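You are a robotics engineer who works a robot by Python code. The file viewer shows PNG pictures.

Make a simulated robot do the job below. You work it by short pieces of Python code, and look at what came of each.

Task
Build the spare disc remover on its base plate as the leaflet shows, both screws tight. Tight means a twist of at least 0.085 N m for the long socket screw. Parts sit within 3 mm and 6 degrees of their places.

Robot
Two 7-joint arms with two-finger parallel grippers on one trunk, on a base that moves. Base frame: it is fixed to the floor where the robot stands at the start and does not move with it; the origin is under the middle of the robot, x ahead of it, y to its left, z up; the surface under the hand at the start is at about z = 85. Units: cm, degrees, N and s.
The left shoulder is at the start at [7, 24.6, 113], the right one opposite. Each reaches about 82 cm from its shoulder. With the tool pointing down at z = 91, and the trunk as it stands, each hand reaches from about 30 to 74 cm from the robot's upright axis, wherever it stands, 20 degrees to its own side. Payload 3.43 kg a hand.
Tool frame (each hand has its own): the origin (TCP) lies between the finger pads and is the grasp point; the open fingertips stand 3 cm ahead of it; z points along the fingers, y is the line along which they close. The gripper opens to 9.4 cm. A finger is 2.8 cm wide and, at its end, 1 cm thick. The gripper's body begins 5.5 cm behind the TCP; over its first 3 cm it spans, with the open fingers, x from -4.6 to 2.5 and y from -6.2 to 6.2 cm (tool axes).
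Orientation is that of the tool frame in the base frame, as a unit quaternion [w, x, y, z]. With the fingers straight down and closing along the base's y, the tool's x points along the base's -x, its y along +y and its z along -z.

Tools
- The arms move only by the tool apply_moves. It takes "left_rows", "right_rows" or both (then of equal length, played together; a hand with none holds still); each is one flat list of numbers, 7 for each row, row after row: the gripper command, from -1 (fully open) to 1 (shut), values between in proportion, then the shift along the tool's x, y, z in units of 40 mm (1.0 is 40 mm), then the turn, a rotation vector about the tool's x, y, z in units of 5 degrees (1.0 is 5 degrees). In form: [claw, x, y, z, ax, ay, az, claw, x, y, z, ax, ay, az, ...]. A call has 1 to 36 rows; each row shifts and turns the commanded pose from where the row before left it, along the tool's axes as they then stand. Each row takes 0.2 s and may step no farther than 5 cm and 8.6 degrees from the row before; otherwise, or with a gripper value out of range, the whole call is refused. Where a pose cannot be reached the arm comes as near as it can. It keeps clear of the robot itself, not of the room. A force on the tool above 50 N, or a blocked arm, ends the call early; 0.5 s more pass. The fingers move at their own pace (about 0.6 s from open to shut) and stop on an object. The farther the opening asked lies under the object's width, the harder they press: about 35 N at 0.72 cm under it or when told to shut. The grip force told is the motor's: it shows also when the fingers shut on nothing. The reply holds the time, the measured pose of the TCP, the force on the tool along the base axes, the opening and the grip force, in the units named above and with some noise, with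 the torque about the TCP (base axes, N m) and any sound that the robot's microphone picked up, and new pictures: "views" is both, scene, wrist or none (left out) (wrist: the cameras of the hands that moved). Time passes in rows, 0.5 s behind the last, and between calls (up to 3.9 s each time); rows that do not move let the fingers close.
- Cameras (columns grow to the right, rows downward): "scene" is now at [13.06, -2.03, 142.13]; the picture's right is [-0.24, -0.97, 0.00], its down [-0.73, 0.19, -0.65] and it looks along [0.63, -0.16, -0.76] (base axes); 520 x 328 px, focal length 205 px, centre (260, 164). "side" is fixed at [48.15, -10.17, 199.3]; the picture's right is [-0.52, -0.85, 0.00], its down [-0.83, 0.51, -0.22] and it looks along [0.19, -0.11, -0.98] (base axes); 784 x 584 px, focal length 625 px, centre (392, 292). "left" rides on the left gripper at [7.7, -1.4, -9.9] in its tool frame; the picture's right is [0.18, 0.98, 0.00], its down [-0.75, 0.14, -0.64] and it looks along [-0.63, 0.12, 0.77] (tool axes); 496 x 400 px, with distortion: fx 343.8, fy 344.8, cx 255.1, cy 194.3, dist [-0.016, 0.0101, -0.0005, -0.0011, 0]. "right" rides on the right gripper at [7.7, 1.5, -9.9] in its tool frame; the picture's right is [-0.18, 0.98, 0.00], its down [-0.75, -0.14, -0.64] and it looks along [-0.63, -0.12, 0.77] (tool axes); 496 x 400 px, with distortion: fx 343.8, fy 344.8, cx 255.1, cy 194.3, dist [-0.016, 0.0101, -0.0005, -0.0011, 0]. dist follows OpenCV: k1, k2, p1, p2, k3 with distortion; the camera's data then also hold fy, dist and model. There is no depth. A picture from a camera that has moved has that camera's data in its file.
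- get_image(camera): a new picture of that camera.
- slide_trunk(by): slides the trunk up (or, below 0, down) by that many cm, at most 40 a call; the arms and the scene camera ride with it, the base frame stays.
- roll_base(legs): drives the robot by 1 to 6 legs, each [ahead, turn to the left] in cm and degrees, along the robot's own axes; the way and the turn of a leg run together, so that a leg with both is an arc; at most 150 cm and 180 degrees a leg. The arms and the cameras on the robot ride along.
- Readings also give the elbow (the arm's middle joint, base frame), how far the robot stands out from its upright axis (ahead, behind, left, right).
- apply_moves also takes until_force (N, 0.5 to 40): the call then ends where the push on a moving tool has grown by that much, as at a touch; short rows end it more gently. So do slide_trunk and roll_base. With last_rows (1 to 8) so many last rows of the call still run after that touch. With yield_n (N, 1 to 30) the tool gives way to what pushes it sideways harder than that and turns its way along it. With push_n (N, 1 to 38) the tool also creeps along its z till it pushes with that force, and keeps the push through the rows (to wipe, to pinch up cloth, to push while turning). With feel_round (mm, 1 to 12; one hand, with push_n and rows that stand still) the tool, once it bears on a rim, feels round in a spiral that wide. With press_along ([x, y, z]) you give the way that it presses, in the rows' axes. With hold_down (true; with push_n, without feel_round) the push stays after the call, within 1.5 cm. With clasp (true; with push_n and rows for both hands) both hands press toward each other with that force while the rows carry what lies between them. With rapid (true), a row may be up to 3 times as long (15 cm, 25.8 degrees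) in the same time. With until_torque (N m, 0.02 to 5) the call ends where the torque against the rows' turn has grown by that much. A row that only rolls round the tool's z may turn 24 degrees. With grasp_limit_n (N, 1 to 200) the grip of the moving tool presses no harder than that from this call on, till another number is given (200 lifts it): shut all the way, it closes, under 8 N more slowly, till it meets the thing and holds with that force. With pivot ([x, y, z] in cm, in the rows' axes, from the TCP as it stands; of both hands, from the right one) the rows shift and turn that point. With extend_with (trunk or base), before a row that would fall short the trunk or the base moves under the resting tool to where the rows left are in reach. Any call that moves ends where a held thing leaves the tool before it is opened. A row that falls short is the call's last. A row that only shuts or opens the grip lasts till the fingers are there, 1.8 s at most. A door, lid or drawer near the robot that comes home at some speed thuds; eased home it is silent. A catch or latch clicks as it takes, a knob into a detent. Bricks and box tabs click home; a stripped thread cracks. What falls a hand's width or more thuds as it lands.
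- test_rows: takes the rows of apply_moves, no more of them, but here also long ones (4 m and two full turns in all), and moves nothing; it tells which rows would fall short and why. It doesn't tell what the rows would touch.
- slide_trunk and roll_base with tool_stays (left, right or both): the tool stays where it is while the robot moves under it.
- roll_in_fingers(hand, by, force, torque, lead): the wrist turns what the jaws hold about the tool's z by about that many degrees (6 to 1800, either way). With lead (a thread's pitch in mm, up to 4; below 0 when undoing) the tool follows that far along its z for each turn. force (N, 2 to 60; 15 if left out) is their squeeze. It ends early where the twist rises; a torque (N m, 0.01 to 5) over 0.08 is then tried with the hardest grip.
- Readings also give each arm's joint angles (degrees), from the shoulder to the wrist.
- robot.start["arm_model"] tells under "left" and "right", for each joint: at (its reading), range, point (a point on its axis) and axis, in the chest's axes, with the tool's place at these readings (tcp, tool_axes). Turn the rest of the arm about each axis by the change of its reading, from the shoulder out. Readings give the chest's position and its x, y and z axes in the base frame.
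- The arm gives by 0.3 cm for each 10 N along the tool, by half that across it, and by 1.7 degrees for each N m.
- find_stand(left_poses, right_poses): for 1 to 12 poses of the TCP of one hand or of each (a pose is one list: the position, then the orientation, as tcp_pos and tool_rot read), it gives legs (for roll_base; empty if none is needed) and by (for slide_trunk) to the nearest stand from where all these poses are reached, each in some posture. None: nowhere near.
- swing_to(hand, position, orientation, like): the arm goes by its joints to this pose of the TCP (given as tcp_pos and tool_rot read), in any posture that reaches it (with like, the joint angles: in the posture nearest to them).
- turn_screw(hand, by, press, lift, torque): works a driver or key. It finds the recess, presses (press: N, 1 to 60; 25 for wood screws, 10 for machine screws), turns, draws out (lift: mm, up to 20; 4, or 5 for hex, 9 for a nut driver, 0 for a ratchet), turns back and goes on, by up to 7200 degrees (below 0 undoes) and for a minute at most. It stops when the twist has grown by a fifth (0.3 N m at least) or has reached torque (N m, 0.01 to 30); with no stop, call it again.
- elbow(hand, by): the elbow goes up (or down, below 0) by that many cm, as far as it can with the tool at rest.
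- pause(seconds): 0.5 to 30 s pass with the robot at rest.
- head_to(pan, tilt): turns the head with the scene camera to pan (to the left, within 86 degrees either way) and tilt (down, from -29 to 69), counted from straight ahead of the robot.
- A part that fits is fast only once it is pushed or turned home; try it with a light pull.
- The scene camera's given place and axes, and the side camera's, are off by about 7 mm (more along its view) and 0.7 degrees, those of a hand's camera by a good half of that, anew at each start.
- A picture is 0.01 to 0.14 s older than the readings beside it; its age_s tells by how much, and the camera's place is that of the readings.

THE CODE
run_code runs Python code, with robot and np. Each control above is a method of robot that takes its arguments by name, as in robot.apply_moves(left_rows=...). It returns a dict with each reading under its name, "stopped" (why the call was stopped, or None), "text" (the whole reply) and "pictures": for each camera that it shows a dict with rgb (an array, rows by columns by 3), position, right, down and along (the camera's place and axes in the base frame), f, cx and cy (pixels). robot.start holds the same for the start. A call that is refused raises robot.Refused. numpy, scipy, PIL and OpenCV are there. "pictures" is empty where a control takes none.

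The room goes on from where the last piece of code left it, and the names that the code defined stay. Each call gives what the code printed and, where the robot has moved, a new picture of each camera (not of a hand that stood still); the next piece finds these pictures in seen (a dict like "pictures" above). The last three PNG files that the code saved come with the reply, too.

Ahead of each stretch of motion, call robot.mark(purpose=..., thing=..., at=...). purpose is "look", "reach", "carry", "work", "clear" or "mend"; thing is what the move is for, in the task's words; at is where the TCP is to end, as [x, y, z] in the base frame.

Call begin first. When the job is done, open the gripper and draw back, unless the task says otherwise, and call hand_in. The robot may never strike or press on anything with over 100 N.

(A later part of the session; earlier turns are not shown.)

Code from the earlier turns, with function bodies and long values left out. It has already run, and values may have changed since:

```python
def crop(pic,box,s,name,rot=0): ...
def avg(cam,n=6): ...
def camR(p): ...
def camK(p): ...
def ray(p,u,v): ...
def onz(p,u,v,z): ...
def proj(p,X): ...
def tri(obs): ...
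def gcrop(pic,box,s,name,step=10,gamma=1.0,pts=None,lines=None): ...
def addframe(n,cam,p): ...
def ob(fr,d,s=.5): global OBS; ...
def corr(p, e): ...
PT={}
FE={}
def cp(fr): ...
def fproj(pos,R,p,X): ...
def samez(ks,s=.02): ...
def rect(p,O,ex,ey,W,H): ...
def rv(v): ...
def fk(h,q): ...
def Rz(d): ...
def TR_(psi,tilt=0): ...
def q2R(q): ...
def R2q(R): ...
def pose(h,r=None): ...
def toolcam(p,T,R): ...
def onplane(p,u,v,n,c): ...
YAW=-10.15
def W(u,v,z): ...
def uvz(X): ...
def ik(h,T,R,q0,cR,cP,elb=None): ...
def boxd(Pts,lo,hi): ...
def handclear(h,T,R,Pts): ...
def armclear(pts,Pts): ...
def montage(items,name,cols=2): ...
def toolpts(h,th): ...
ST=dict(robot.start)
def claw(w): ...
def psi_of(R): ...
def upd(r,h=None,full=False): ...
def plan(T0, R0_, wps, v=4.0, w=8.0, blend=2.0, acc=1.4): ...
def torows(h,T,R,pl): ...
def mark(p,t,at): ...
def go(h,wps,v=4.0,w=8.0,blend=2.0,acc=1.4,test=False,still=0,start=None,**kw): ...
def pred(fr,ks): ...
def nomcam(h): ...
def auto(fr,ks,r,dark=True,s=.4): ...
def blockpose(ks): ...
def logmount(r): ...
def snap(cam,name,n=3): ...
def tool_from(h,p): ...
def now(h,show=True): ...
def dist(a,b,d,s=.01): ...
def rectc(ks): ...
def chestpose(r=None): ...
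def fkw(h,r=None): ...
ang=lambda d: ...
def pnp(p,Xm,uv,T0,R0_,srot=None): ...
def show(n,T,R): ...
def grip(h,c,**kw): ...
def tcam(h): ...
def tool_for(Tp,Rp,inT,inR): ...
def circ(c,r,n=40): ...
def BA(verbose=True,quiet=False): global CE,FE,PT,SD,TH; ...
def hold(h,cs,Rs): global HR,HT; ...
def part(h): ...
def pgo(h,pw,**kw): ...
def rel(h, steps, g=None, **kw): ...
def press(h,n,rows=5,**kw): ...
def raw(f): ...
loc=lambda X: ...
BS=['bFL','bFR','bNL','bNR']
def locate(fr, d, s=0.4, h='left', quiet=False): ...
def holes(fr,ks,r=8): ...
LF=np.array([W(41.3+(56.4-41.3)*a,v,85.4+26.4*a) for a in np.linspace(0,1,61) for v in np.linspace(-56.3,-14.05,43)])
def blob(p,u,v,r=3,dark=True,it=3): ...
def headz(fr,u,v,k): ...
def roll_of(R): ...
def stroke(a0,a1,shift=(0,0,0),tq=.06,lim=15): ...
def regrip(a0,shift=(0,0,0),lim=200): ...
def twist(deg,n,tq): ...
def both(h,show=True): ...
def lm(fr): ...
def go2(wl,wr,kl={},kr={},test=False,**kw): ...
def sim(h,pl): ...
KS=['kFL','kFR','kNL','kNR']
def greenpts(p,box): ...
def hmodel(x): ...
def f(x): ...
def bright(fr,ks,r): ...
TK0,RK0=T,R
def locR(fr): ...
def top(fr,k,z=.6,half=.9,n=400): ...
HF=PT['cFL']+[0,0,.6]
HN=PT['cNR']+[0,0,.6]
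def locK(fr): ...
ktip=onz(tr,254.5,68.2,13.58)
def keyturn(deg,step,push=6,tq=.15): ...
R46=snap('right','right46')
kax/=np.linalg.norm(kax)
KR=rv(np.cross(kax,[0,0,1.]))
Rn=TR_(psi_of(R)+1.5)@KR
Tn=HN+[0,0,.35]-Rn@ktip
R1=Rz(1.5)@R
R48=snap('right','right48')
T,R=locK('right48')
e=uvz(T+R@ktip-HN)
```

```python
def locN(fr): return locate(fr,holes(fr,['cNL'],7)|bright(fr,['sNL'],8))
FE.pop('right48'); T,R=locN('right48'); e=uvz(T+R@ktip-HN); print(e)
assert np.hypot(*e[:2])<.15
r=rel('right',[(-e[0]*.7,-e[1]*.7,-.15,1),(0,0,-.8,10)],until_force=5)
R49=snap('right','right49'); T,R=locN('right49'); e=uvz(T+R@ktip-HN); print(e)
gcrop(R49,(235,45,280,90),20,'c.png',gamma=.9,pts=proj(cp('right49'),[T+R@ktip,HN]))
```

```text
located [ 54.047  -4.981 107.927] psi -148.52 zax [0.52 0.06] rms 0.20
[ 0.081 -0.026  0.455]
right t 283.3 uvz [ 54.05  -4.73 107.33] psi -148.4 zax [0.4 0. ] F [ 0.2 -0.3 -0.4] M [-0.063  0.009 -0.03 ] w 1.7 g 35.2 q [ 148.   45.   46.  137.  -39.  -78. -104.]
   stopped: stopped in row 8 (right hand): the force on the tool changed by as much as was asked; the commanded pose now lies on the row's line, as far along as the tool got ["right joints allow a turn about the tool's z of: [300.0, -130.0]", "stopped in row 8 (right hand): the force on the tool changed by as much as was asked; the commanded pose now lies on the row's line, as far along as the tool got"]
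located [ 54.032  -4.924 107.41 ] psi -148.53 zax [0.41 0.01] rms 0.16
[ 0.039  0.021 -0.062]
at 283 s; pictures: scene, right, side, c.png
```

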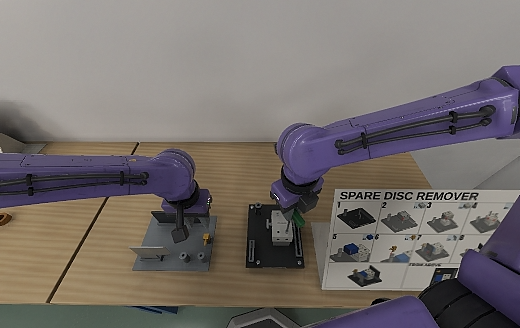

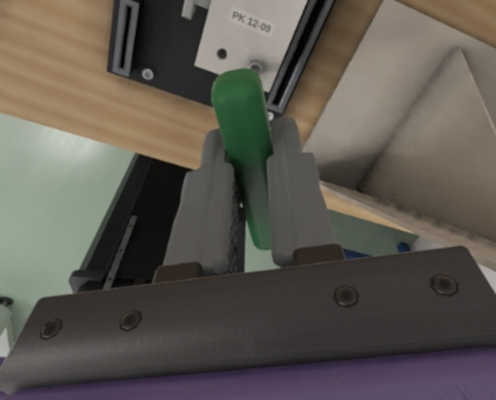

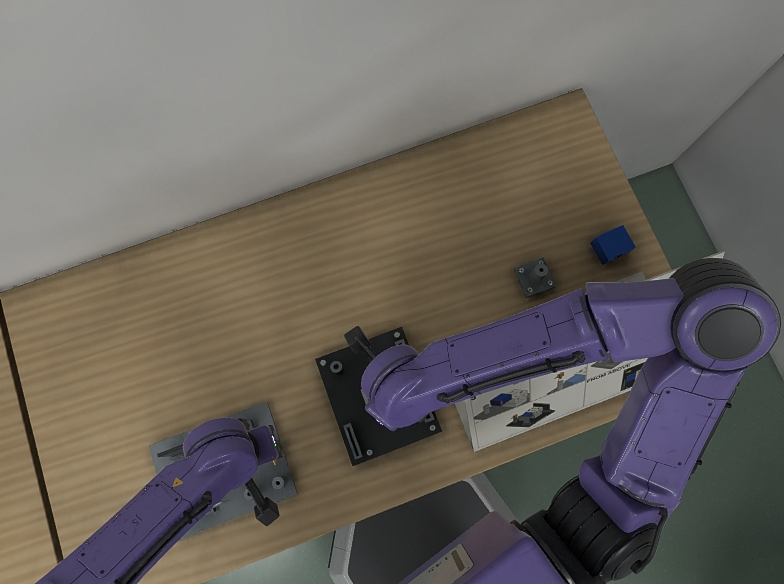

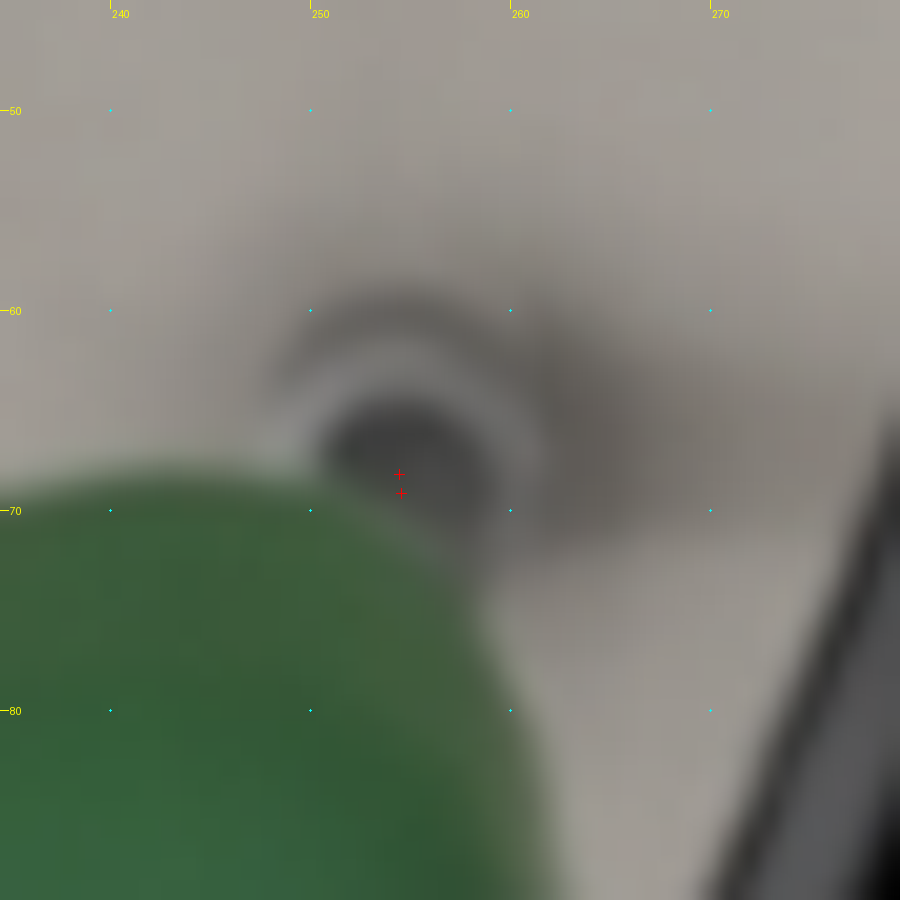

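```python
mark('work','long socket screw',T-[0,0,.3])
r=keyturn(96,4)
if r['stopped'] and r['right_tcp_pos'][2]<107.3 and r['right_torque'][2]<.05:
    r=keyturn(10,.5,push=5,tq=.14)
R50=snap('right','right50'); T,R=locN('right50'); e=uvz(T+R@ktip-HN); print(e)
gcrop(R50,(235,45,280,90),20,'c.png',gamma=.9,pts=proj(cp('right50'),[T+R@ktip,HN]))
```

```text
right t 286.9 uvz [ 54.02  -5.08 107.06] psi 158.4 zax [ 0.7 -0.1] F [-0.6 -0.1  0.6] M [0.024 0.035 0.   ] w 1.7 g 35.1 q [159.  34.  35. 137. -33. -66. -62.]
   stopped: stopped in row 16 (right hand): the torque grew by the amount asked; the commanded pose is now the measured one ["right joints allow a turn about the tool's z of: [250.0, -180.0]", 'stopped in row 16 (right hand): the torque grew by the amount asked; the commanded pose is now the measured one']
tip rel head z -0.41 elbow 143.26
right t 288.9 uvz [ 54.    -5.08 107.06] psi 155.3 zax [ 0.7 -0.1] F [-0.2  0.8  1.3] M [0.04  0.058 0.07 ] w 1.7 g 34.7 q [159.  34.  35. 137. -33. -65. -60.]
   stopped: stopped in row 8 (right hand): the torque grew by the amount asked; the commanded pose is now the measured one ["right joints allow a turn about the tool's z of: [250.0, -140.0]", 'stopped in row 8 (right hand): the torque grew by the amount asked; the commanded pose is now the measured one']
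tip rel head z -0.41 elbow 143.45
located [ 53.777  -4.861 107.034] psi 157.34 zax [-0.01 -1.23] rms 11.58
[-0.301 -0.098 -0.436]
at 289 s; pictures: scene, right, side, c.png
```

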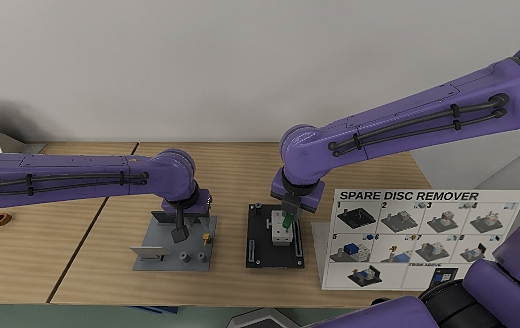

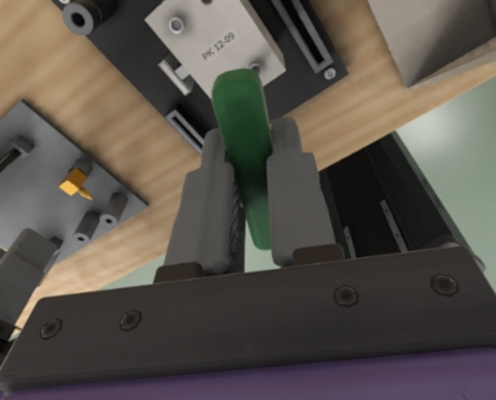

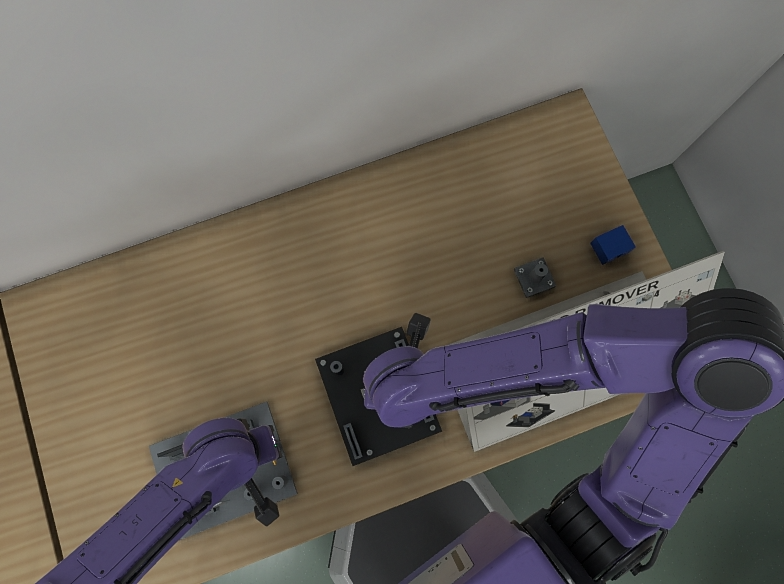

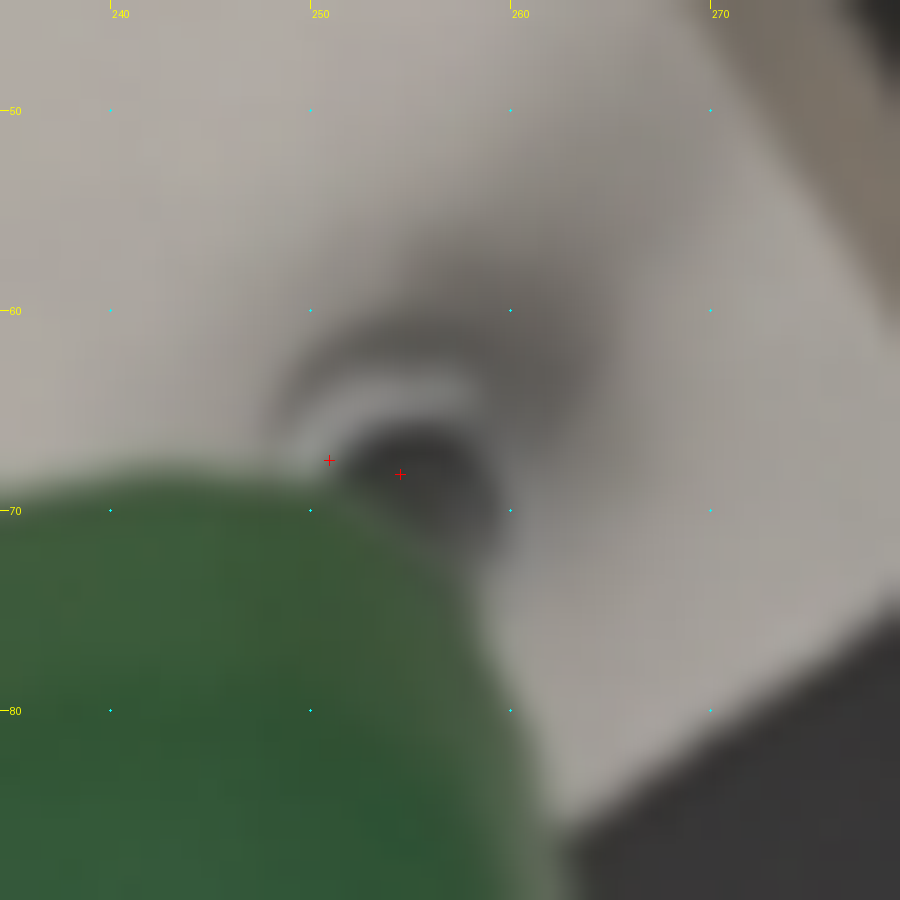

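```python
r=upd(robot.apply_moves(right_rows=[1,0,0,.01,0,0,.045]*2,views='none'),'right')
```

```text
right t 289.7 uvz [ 54.06  -5.07 107.06] psi 155.1 zax [ 0.5 -0.1] F [-1.2 -0.4  2.8] M [0.027 0.188 0.12 ] w 1.7 g 34.9 q [159.  34.  35. 137. -32. -65. -60.]
   stopped: None ["right joints allow a turn about the tool's z of: [250.0, -140.0]"]
at 290 s; pictures: scene, side
```

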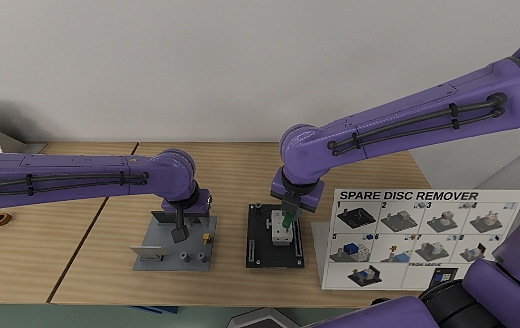

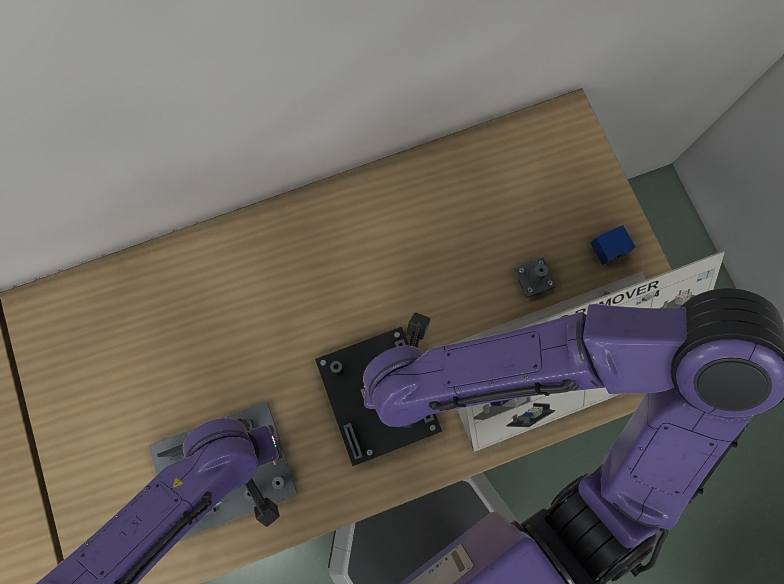

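```python
FE.pop('right50'); T,R=both('right'); R1=Rz(1.2)@R
KC=np.mean([PT[k] for k in KS],0); KC[2]=90.65
Rn=TR_(YAW+90)@KR; Tn=KC+[0,0,.9]-Rn@ktip
wp=[(T+[0,0,.8],R1),(T+[0,0,2.5],R1),(W(64,-7,110.5),TR_(YAW+150)),(W(66.6,-16,110),TR_(YAW+125)),(Tn+[0,0,3.5],Rn),(Tn,Rn)]
kw=dict(start=(T,R),v=3,acc=.5,blend=1.2,still=1)
pl=go('right',wp,test=True,**kw); sim('right',pl)
mark('carry','hex key',TK0)
r=go('right',wp,views='none',**kw); print(uvz(r['right_elbow']),armclear(fkw('right')[2],LF))
R51=snap('right','right51'); T,R=locate('right51',bright('right51',['kNL','kFR','kNR'],8)); e=uvz(T+R@ktip-KC); print(e)
gcrop(R51,(205,5,305,95),10,'c.png',gamma=.8,pts=proj(cp('right51'),[T+R@ktip,KC]))
```

```text
pose right [ 54.03  -5.   107.08] psi 155.07 zax [ 0.4 -0.1]
23 rows; leaflet clearance 2.1 every row is in reach
[(143, 8.1), (143, 9.4), (143, 9.4), (143, 10.6), (141, 10.1), (139, 10.5), (131, 10.2), (121, 6.8), (117, 5.5), (116, 5.0), (115, 3.8), (115, 3.5)] [ 146.  106.   47.  114.  -47. -136.  -11.]
right t 294.6 uvz [ 66.29 -36.73 105.14] psi 89.9 zax [ 0.1 -0.4] F [-0.2  0.8 -1. ] M [-0.051  0.001 -0.01 ] w 1.7 g 34.9 q [ 145.  106.   48.  115.  -47. -136.  -11.]
   stopped: None ["right joints allow a turn about the tool's z of: [190.0, -180.0]"]
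[ 36.274 -48.781 114.94 ] 3.4933659238863584
located [ 66.303 -36.684 105.127] psi 89.84 zax [ 0.08 -0.4 ] rms 0.19
[-0.183  0.101  0.897]
at 295 s; pictures: scene, right, side, c.png
```

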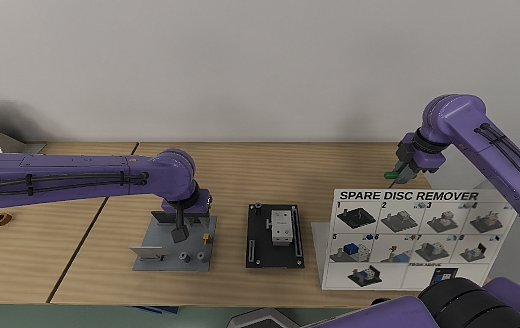

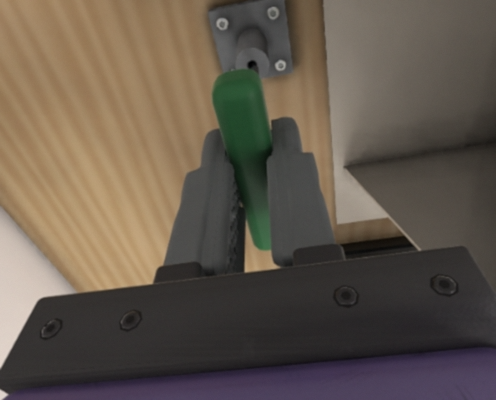

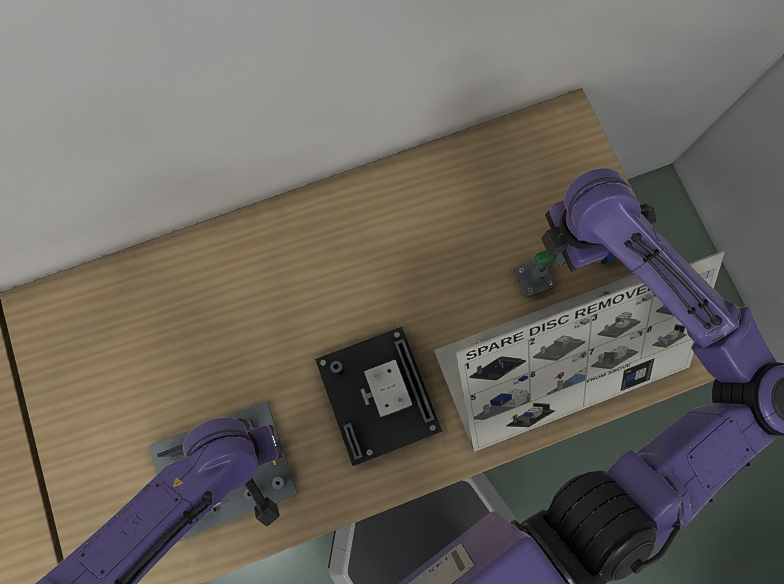

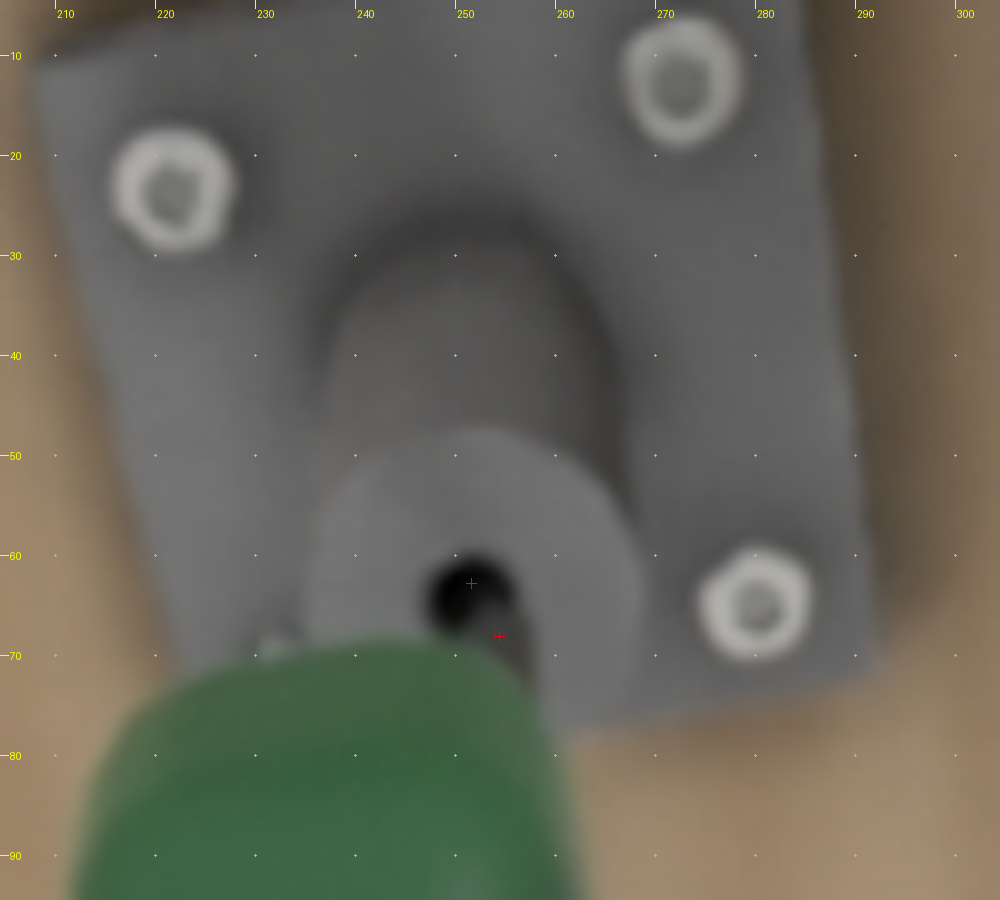

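```python
print(ST['trunk travel left (down, up)'])
KC[2]=90.9
r=upd(robot.slide_trunk(by=4.8,tool_stays='both')); print(uvz(r['right_elbow']),armclear(fkw('right')[2],LF))
R52=snap('right','right52'); T,R=locate('right52',bright('right52',['kNL','kFR','kNR'],8)); e=uvz(T+R@ktip-KC); print(e)
sim('right',plan(T,R,[(T-[0,0,5.7],R)],v=.5))
gcrop(R52,(205,5,305,95),10,'c.png',gamma=.8,pts=proj(cp('right52'),[T+R@ktip,KC]))
```

```text
[-79.0, 5.0]
left t 295.9 uvz [ 54.3   18.57 100.84] psi -0.3 zax [ 0.  -0.3] F [ 0.3  0.8 -0.2] M [-0.041  0.003  0.   ] w 3.23 g 0.0 q [120.  26.  51. 118. -57. -66.  81.]
right t 295.9 uvz [ 66.28 -36.78 105.1 ] psi 89.9 zax [ 0.1 -0.4] F [-0.3 -0.4 -0.9] M [-0.012  0.008  0.   ] w 1.7 g 35.7 q [ 148.  110.   40.  115.  -58. -128.  -18.]
   stopped: None []
[ 35.742 -48.531 117.5  ] 4.513829089659312
located [ 66.295 -36.737 105.087] psi 89.78 zax [ 0.07 -0.41] rms 0.20
[-0.195  0.044  0.606]
[(117, 4.2), (117, 3.6), (117, 3.0), (117, 2.4), (117, 1.8), (117, 1.2)] [ 144.  111.   34.  114.  -69. -115.  -26.]
at 296 s; pictures: scene, side, c.png
```

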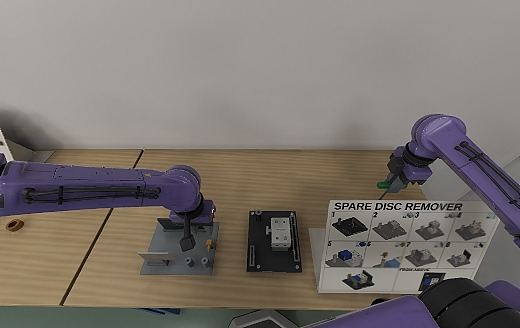

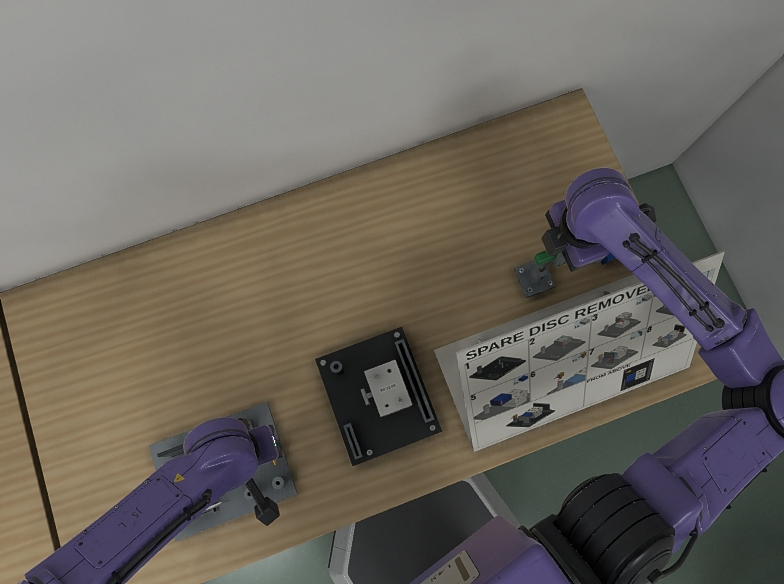

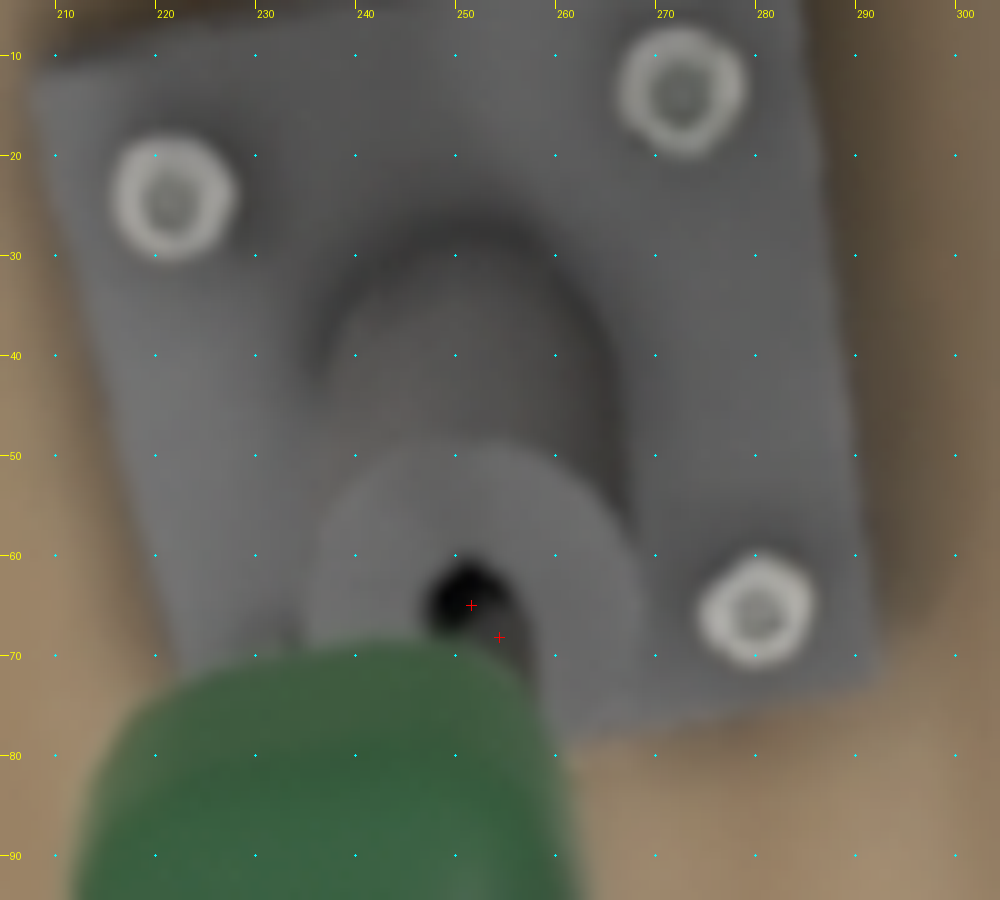

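```python
r=upd(robot.elbow(hand='right',by=5),'right'); print(uvz(r['right_elbow']),armclear(fkw('right')[2],LF))
r=rel('right',[(.17,-.04,-.25,1)])
R53=snap('right','right53'); T,R=locate('right53',bright('right53',['kNL','kFR','kNR'],8)); e=uvz(T+R@ktip-KC); print(e)
sim('right',plan(T,R,[(T-[0,0,5.4],R)],v=.5))
if np.hypot(*e[:2])<.2:
    r=rel('right',[(-e[0],-e[1],-.05,1),(0,0,-.75,5),(0,0,-4.1,9),(0,0,-.75,5)],until_force=5)
    print(uvz(r['right_elbow']),armclear(fkw('right')[2],LF))
```

```text
right t 297.1 uvz [ 66.29 -36.76 105.13] psi 89.9 zax [ 0.1 -0.4] F [-0.   0.2 -0.7] M [-0.051  0.001  0.   ] w 1.7 g 34.3 q [ 123.  104.   59.  115.  -58. -116.  -24.]
   stopped: None []
[ 35.733 -49.559 122.02 ] 6.438243679798282
right t 297.8 uvz [ 66.6  -36.92 104.79] psi 89.9 zax [ 0.1 -0.4] F [ 0.5  0.2 -0.7] M [ 0.015 -0.028  0.02 ] w 1.7 g 34.9 q [ 123.  104.   58.  114.  -59. -115.  -24.]
   stopped: None ["right joints allow a turn about the tool's z of: [200.0, -150.0]"]
located [ 66.537 -36.777 104.697] psi 89.85 zax [ 0.1  -0.39] rms 0.18
[0.056 0.01  0.216]
[(122, 5.9), (122, 5.3), (122, 4.6), (122, 4.0), (122, 3.3), (122, 2.7)] [ 119.  102.   53.  113.  -68. -101.  -31.]
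right t 302.5 uvz [ 66.41 -36.84  99.54] psi 89.9 zax [ 0.4 -0.3] F [ 1.  -0.7 -0.3] M [ 0.027 -0.097  0.03 ] w 1.7 g 35.3 q [ 122.  103.   51.  113.  -68. -103.  -30.]
   stopped: stopped in row 20 (right hand): the force on the tool changed by as much as was asked; the commanded pose now lies on the row's line, as far along as the tool got ["right joints allow a turn about the tool's z of: [200.0, -140.0]", "stopped in row 20 (right hand): the force on the tool changed by as much as was asked; the commanded pose now lies on the row's line, as far along as the tool got"]
[ 35.773 -49.328 121.74 ] 2.640672656532618
at 302 s; pictures: scene, right, side
```

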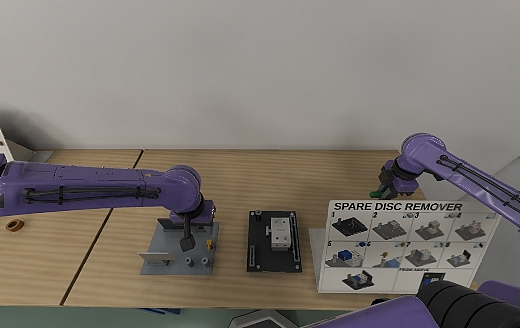

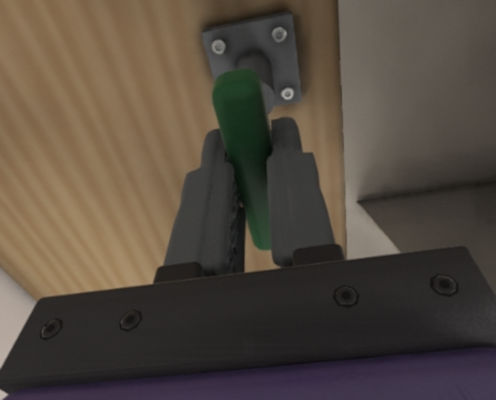

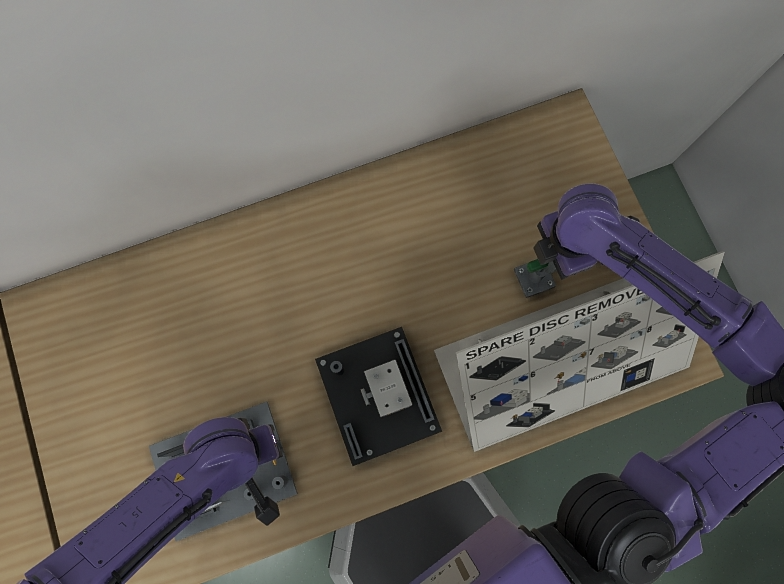

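```python
mark('clear','hex key',pose('right')[0]+[0,0,5])
r=grip('right',claw(4.5))
T,R=both('right')
bc=np.mean([PT[k] for k in BS],0); _,pb,a,b=blockpose(BS); print(uvz(bc),pb-YAW,a,b)
print('fin',uvz(onz(cp('side0'),604,290.5,85.3)),uvz(onz(cp('side0'),479,339,85.3)),uvz(onz(cp('right48'),457,46,85.3)))
cP,cR=chestpose()
for ti in(15,22,30):
    Rg=TR_(pb,ti); Tg=bc+[0,0,-1]-Rg[:,2]*2
    q,e,pts=ik('right',Tg,Rg,np.array([105,26,-5,59,7,-68,-9.]),cR,cP,elb=150); print(ti,np.round(q),round(e,2),np.round(uvz(pts[3])),'best arm %.1f hand %.1f'%(armclear(pts,LF),handclear('right',Tg,Rg,LF)))
    wp=[(T+[0,0,4],R),(W(68.5,-47,105),TR_(YAW+45,ti*.5),claw(8)),(Tg+W(1,0,11),Rg),(Tg,Rg)]
    pl=go('right',wp,start=(T,R),v=2.5,acc=.8,test=True); sim('right',pl)
```

```text
right t 303.0 uvz [ 66.41 -36.86  99.5 ] psi 89.9 zax [ 0.4 -0.3] F [ 0.8 -0.5  0. ] M [0.02  0.004 0.03 ] w 4.47 g 0.0 q [ 122.  103.   51.  113.  -68. -102.  -30.]
   stopped: None ["right joints allow a turn about the tool's z of: [200.0, -140.0]"]
pose right [ 66.41 -36.85  99.51] psi 89.81 zax [ 0.29 -0.34]
[ 66.986 -52.593  88.334] 4.612009061124013 4.738066325208212 5.783948576890541
fin [ 59.602 -47.961  85.3  ] [ 59.43 -22.7   85.3 ] [ 59.59  -22.906  85.3  ]
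15 [117.  48. -21.  69.   3. -60. -16.] 0.02 [ 54. -38. 132.] best arm 6.1 hand 6.1
20 rows; leaflet clearance 2.6 every row is in reach
[(122, 3.0), (122, 5.2), (122, 5.9), (123, 6.4), (124, 6.7), (124, 6.0), (125, 5.3), (125, 3.9), (125, 1.5), (125, 0.2)] [100.  83.  44.  69. -51. -87.  17.]
22 [110.  48. -15.  61.   4. -72. -10.] 0.03 [ 54. -38. 129.] best arm 6.7 hand 7.9
20 rows; leaflet clearance 3.7 every row is in reach
[(122, 3.0), (122, 5.2), (123, 5.9), (123, 6.5), (124, 6.8), (125, 6.3), (126, 5.8), (126, 4.7), (125, 2.7), (125, 1.4)] [ 95.  75.  44.  60. -43. -93.  17.]
30 [100.  48.  -7.  49.   6. -86.  -3.] 0.05 [ 55. -37. 126.] best arm 5.5 hand 10.1
21 rows; leaflet clearance 3.7 every row is in reach
[(122, 3.0), (122, 5.1), (123, 5.9), (124, 6.5), (125, 7.0), (125, 6.7), (126, 6.3), (126, 5.5), (125, 3.5), (124, 1.7), (123, 0.9)] [  86.   67.   49.   49.  -34. -103.   17.]
at 303 s; pictures: scene, right, side
```

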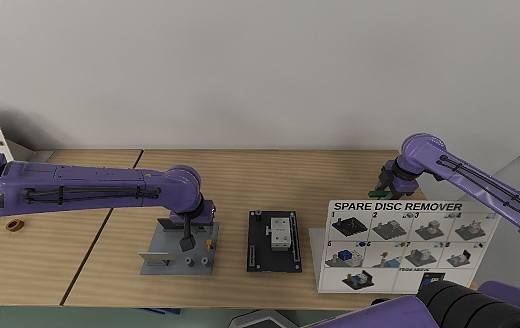

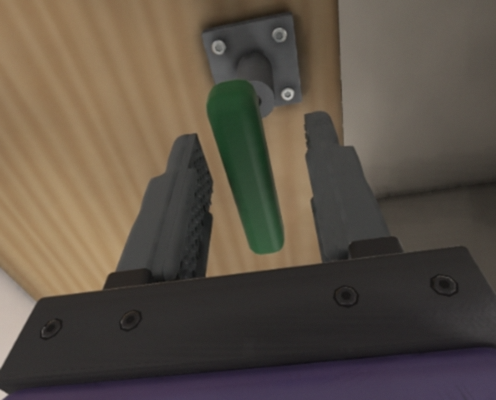

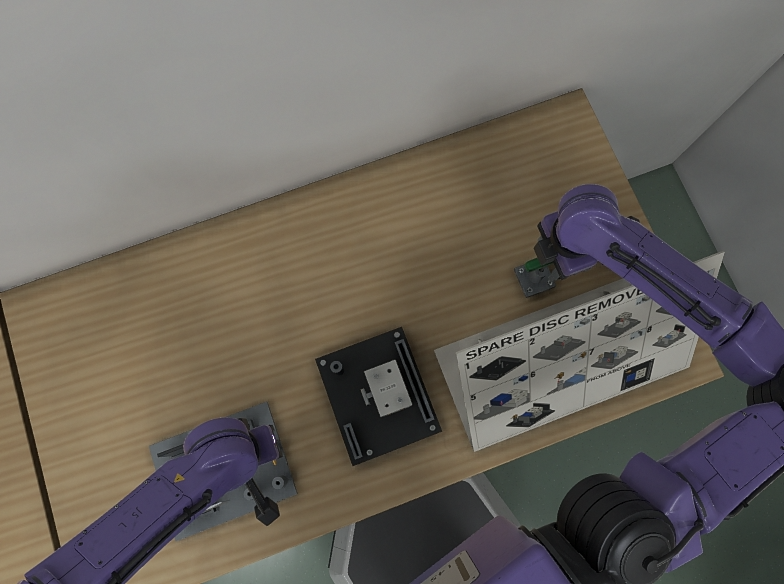

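```python
ti=20; Rg=TR_(pb,ti); Tg=bc+[0,0,-1]-Rg[:,2]*2.2
wp=[(T+[0,0,4.2],R),(W(68.5,-47,105),TR_(YAW+45,ti*.5),claw(8)),(Tg+W(.5,0,10),Rg),(Tg+W(0,0,6.5),Rg)]
mark('reach','blue pusher block',Tg)
r=go('right',wp,start=(T,R),v=2.5,acc=.8,blend=1.5,still=1,views='none'); print(uvz(r['right_elbow']),armclear(fkw('right')[2],LF))
T,R=both('right'); cP,cR=chestpose()
q,e,pts=ik('right',T,R,np.array([105,26,-5,59,7,-68,-9.]),cR,cP,elb=150); print('highest elbow',np.round(q),uvz(pts[3]))
R54=snap('right','right54')
gcrop(R54,(150,110,370,275),6,'a.png',gamma=.6,pts=pred('right54',BS).values())
```

```text
right t 306.8 uvz [ 67.67 -52.45  95.99] psi 4.7 zax [-19.7  -1.9] F [ 0.4 -0.4  0.2] M [ 0.002 -0.01  -0.01 ] w 7.97 g 0.0 q [ 107.   86.   51.   70.  -49. -108.   28.]
   stopped: None ["right joints allow a turn about the tool's z of: [140.0, -200.0]"]
[ 42.733 -47.462 125.32 ] 3.217008400303529
pose right [ 67.64 -52.51  95.96] psi 4.64 zax [-19.7   -1.75]
highest elbow [126.  44. -27.  70.   5. -72. -11.] [ 53.193 -37.038 135.401]
at 307 s; pictures: scene, right, side, a.png
```

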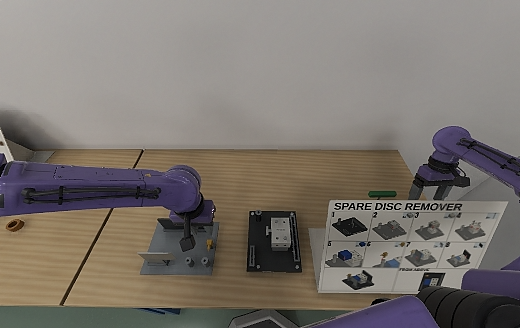

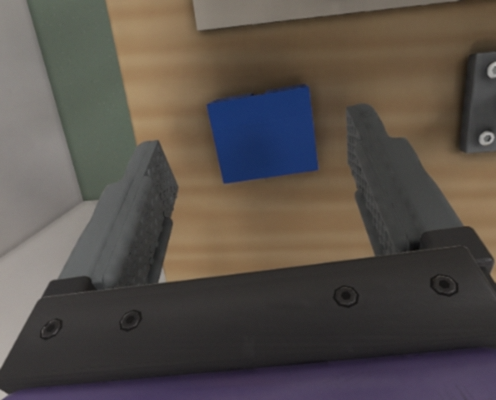

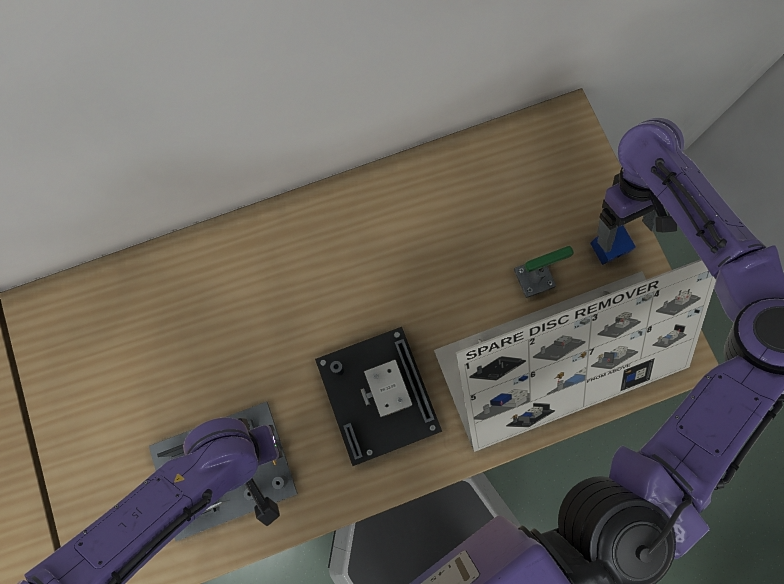

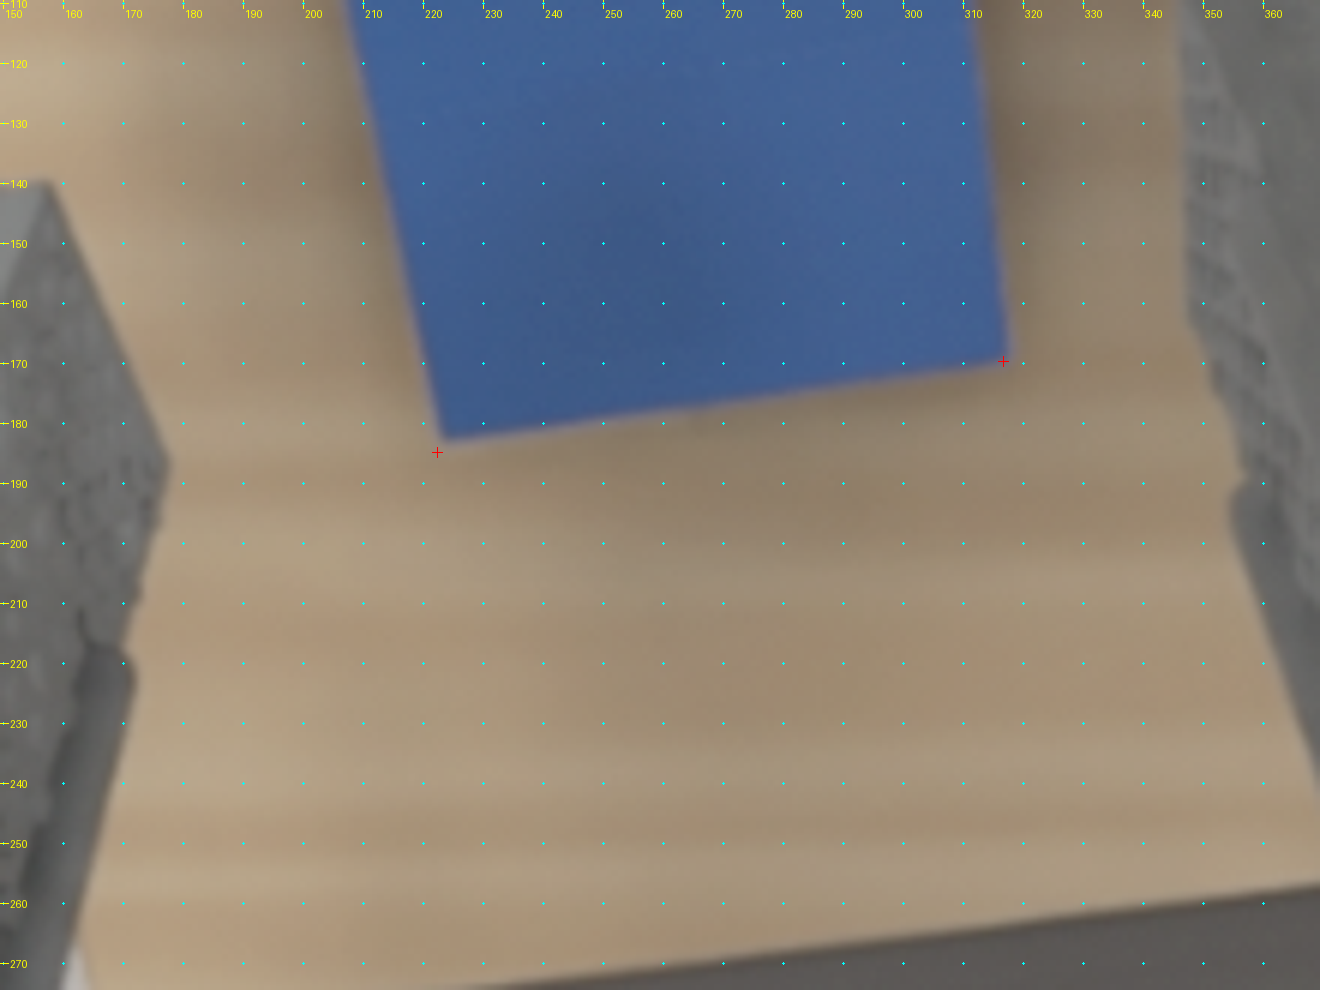

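```python
r=upd(robot.elbow(hand='right',by=9),'right'); print(uvz(r['right_elbow']),armclear(fkw('right')[2],LF))
R55=snap('right','right55',6)
gcrop(R55,(195,75,330,192),9,'a.png',gamma=.55,pts=pred('right55',BS).values())
gcrop(R55,(440,40,496,160),7,'b.png',gamma=.7,pts=pred('right55',KS).values())
```

```text
right t 308.6 uvz [ 67.7  -52.42  96.01] psi 4.7 zax [-19.6  -1.9] F [-1.  -0.6 -0.4] M [-0.015  0.028  0.01 ] w 7.97 g 0.0 q [135.  58. -14.  70. -19. -80.   5.]
   stopped: None []
[ 49.07  -41.949 134.19 ] 8.562448687062593
at 309 s; pictures: scene, side, a.png, b.png
```

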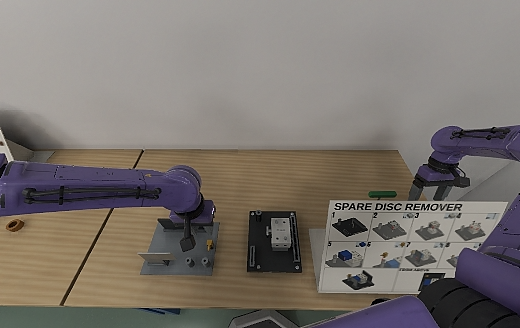

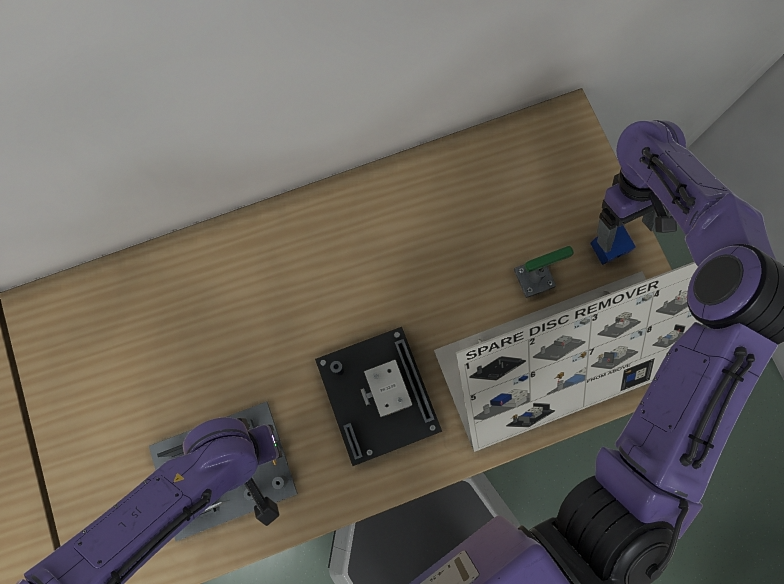

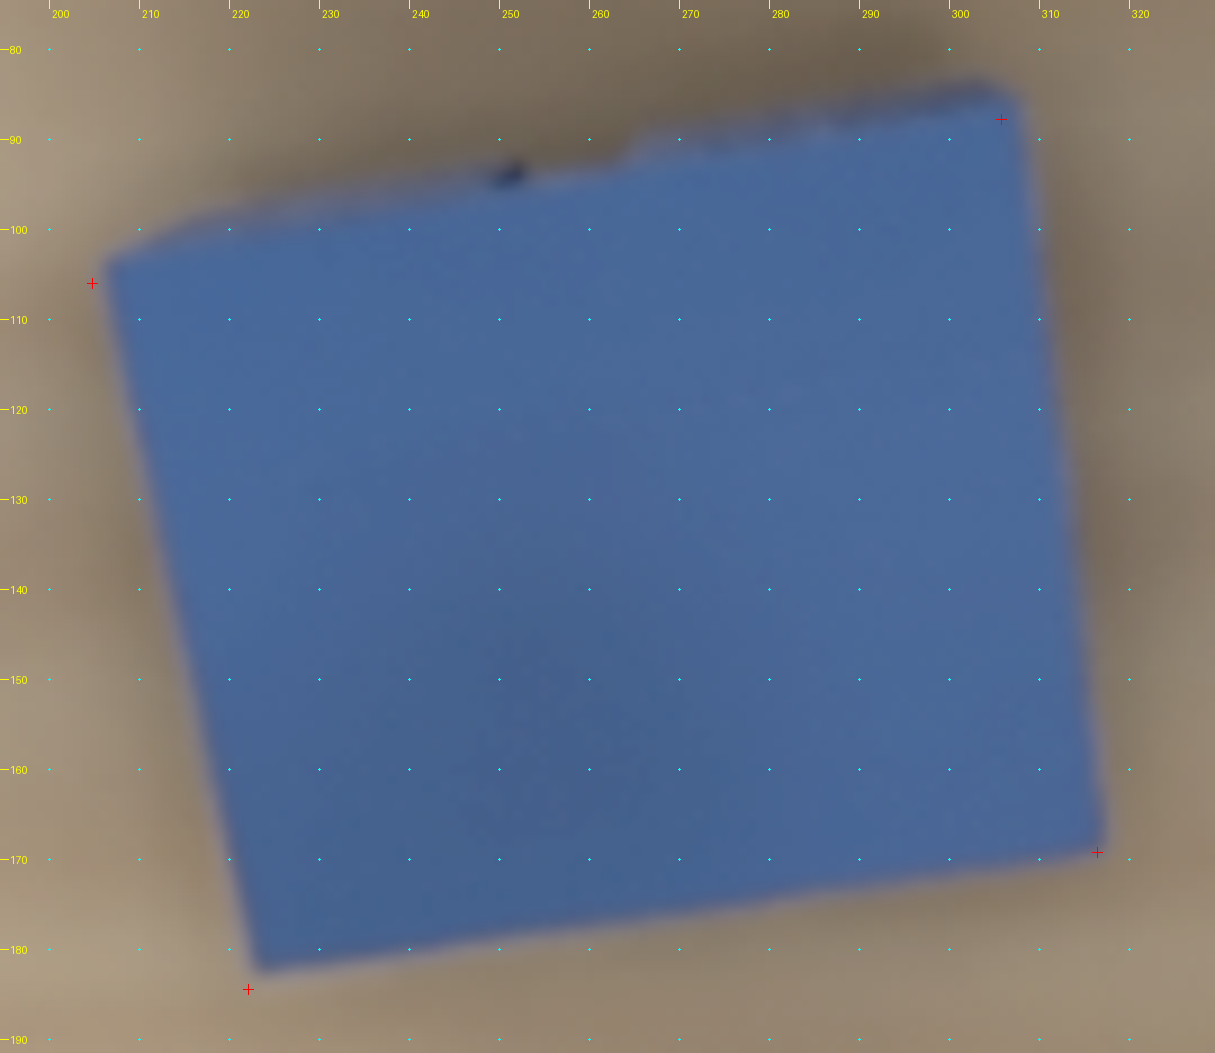

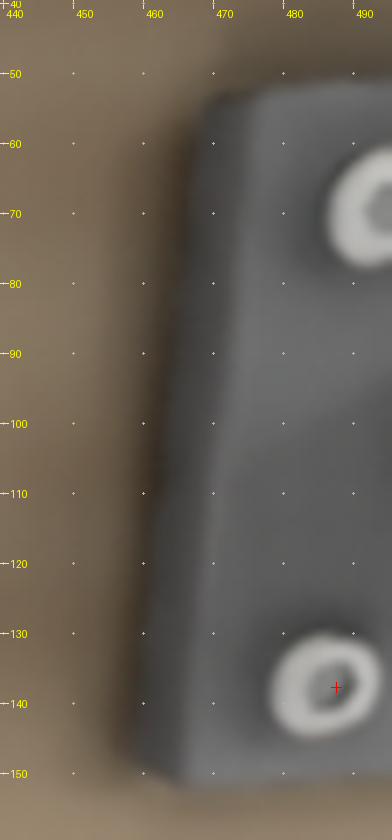

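```python
ob('right55',dict(bNR=(205.6,102.8),bNL=(308.3,85.3),bFL=(317.9,169.3),bFR=(222.8,183.3),kFR=(487.3,137.6)),.5)
BA(BS+['cFL','kFR'],quiet=True); tr=tcam('right'); tc=tcam('left')
bc,pb,bw,bl=blockpose(BS); print(uvz(bc),pb-YAW,bw,bl)
T,R=locate('right55',dict(bNR=(205.6,102.8),bNL=(308.3,85.3),bFL=(317.9,169.3),bFR=(222.8,183.3)))
Rg=TR_(pb,ti); Tg=bc+[0,0,-1]-Rg[:,2]*2.2
pl=go('right',[(Tg,Rg,claw(7.4))],start=(T,R),v=1.6,acc=.6,test=True); sim('right',pl)
r=go('right',[(Tg,Rg,claw(7.4))],start=(T,R),v=1.6,acc=.6,views='none'); print(uvz(r['right_elbow']),armclear(fkw('right')[2],LF))
assert not r['stopped']
r=grip('right',1)
R56=snap('right','right56',6)
gcrop(R56,(160,85,360,250),6.5,'a.png',gamma=.55,pts=pred('right56',BS).values())
```

```text
cFL uvz [59.162 -2.597 93.326] [0.035 0.037 0.079]
bFL uvz [ 69.03  -49.403  88.658] [0.065 0.062 0.157]
bNL uvz [ 64.298 -49.748  88.66 ] [0.056 0.06  0.157]
bNR uvz [ 64.704 -55.476  88.66 ] [0.06  0.083 0.159]
bFR uvz [ 69.466 -55.127  88.659] [0.067 0.085 0.159]
kFR uvz [ 68.506 -38.748  86.399] [0.049 0.048 0.112]
[ 66.874 -52.439  88.659] 4.186936197946309 4.759315766730129 5.74128663912016
located [ 67.66  -52.51   95.908] psi 4.60 zax [-19.63  -1.66] rms 0.14
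7 rows; leaflet clearance 4.9 every row is in reach
[(134, 8.3), (132, 7.2), (131, 5.9), (130, 5.4)] [116.  59.  -4.  63. -17. -74.   1.]
right t 310.4 uvz [ 67.54 -52.49  89.74] psi 4.1 zax [-19.5  -1.5] F [-0.2  0.8 -0.3] M [-0.026 -0.025  0.   ] w 7.4 g 0.1 q [117.  59.  -4.  64. -18. -74.   1.]
   stopped: None ["right joints allow a turn about the tool's z of: [200.0, -190.0]"]
[ 51.15  -41.475 130.07 ] 5.35910418710799
right t 311.3 uvz [ 67.5  -52.49  89.73] psi 4.1 zax [-19.4  -1.4] F [-0.5 -0.2  1.2] M [-0.018 -0.013 -0.01 ] w 5.74 g 34.8 q [117.  59.  -4.  64. -18. -74.   1.]
   stopped: None ["right joints allow a turn about the tool's z of: [200.0, -190.0]"]
at 311 s; pictures: scene, right, side, a.png
```

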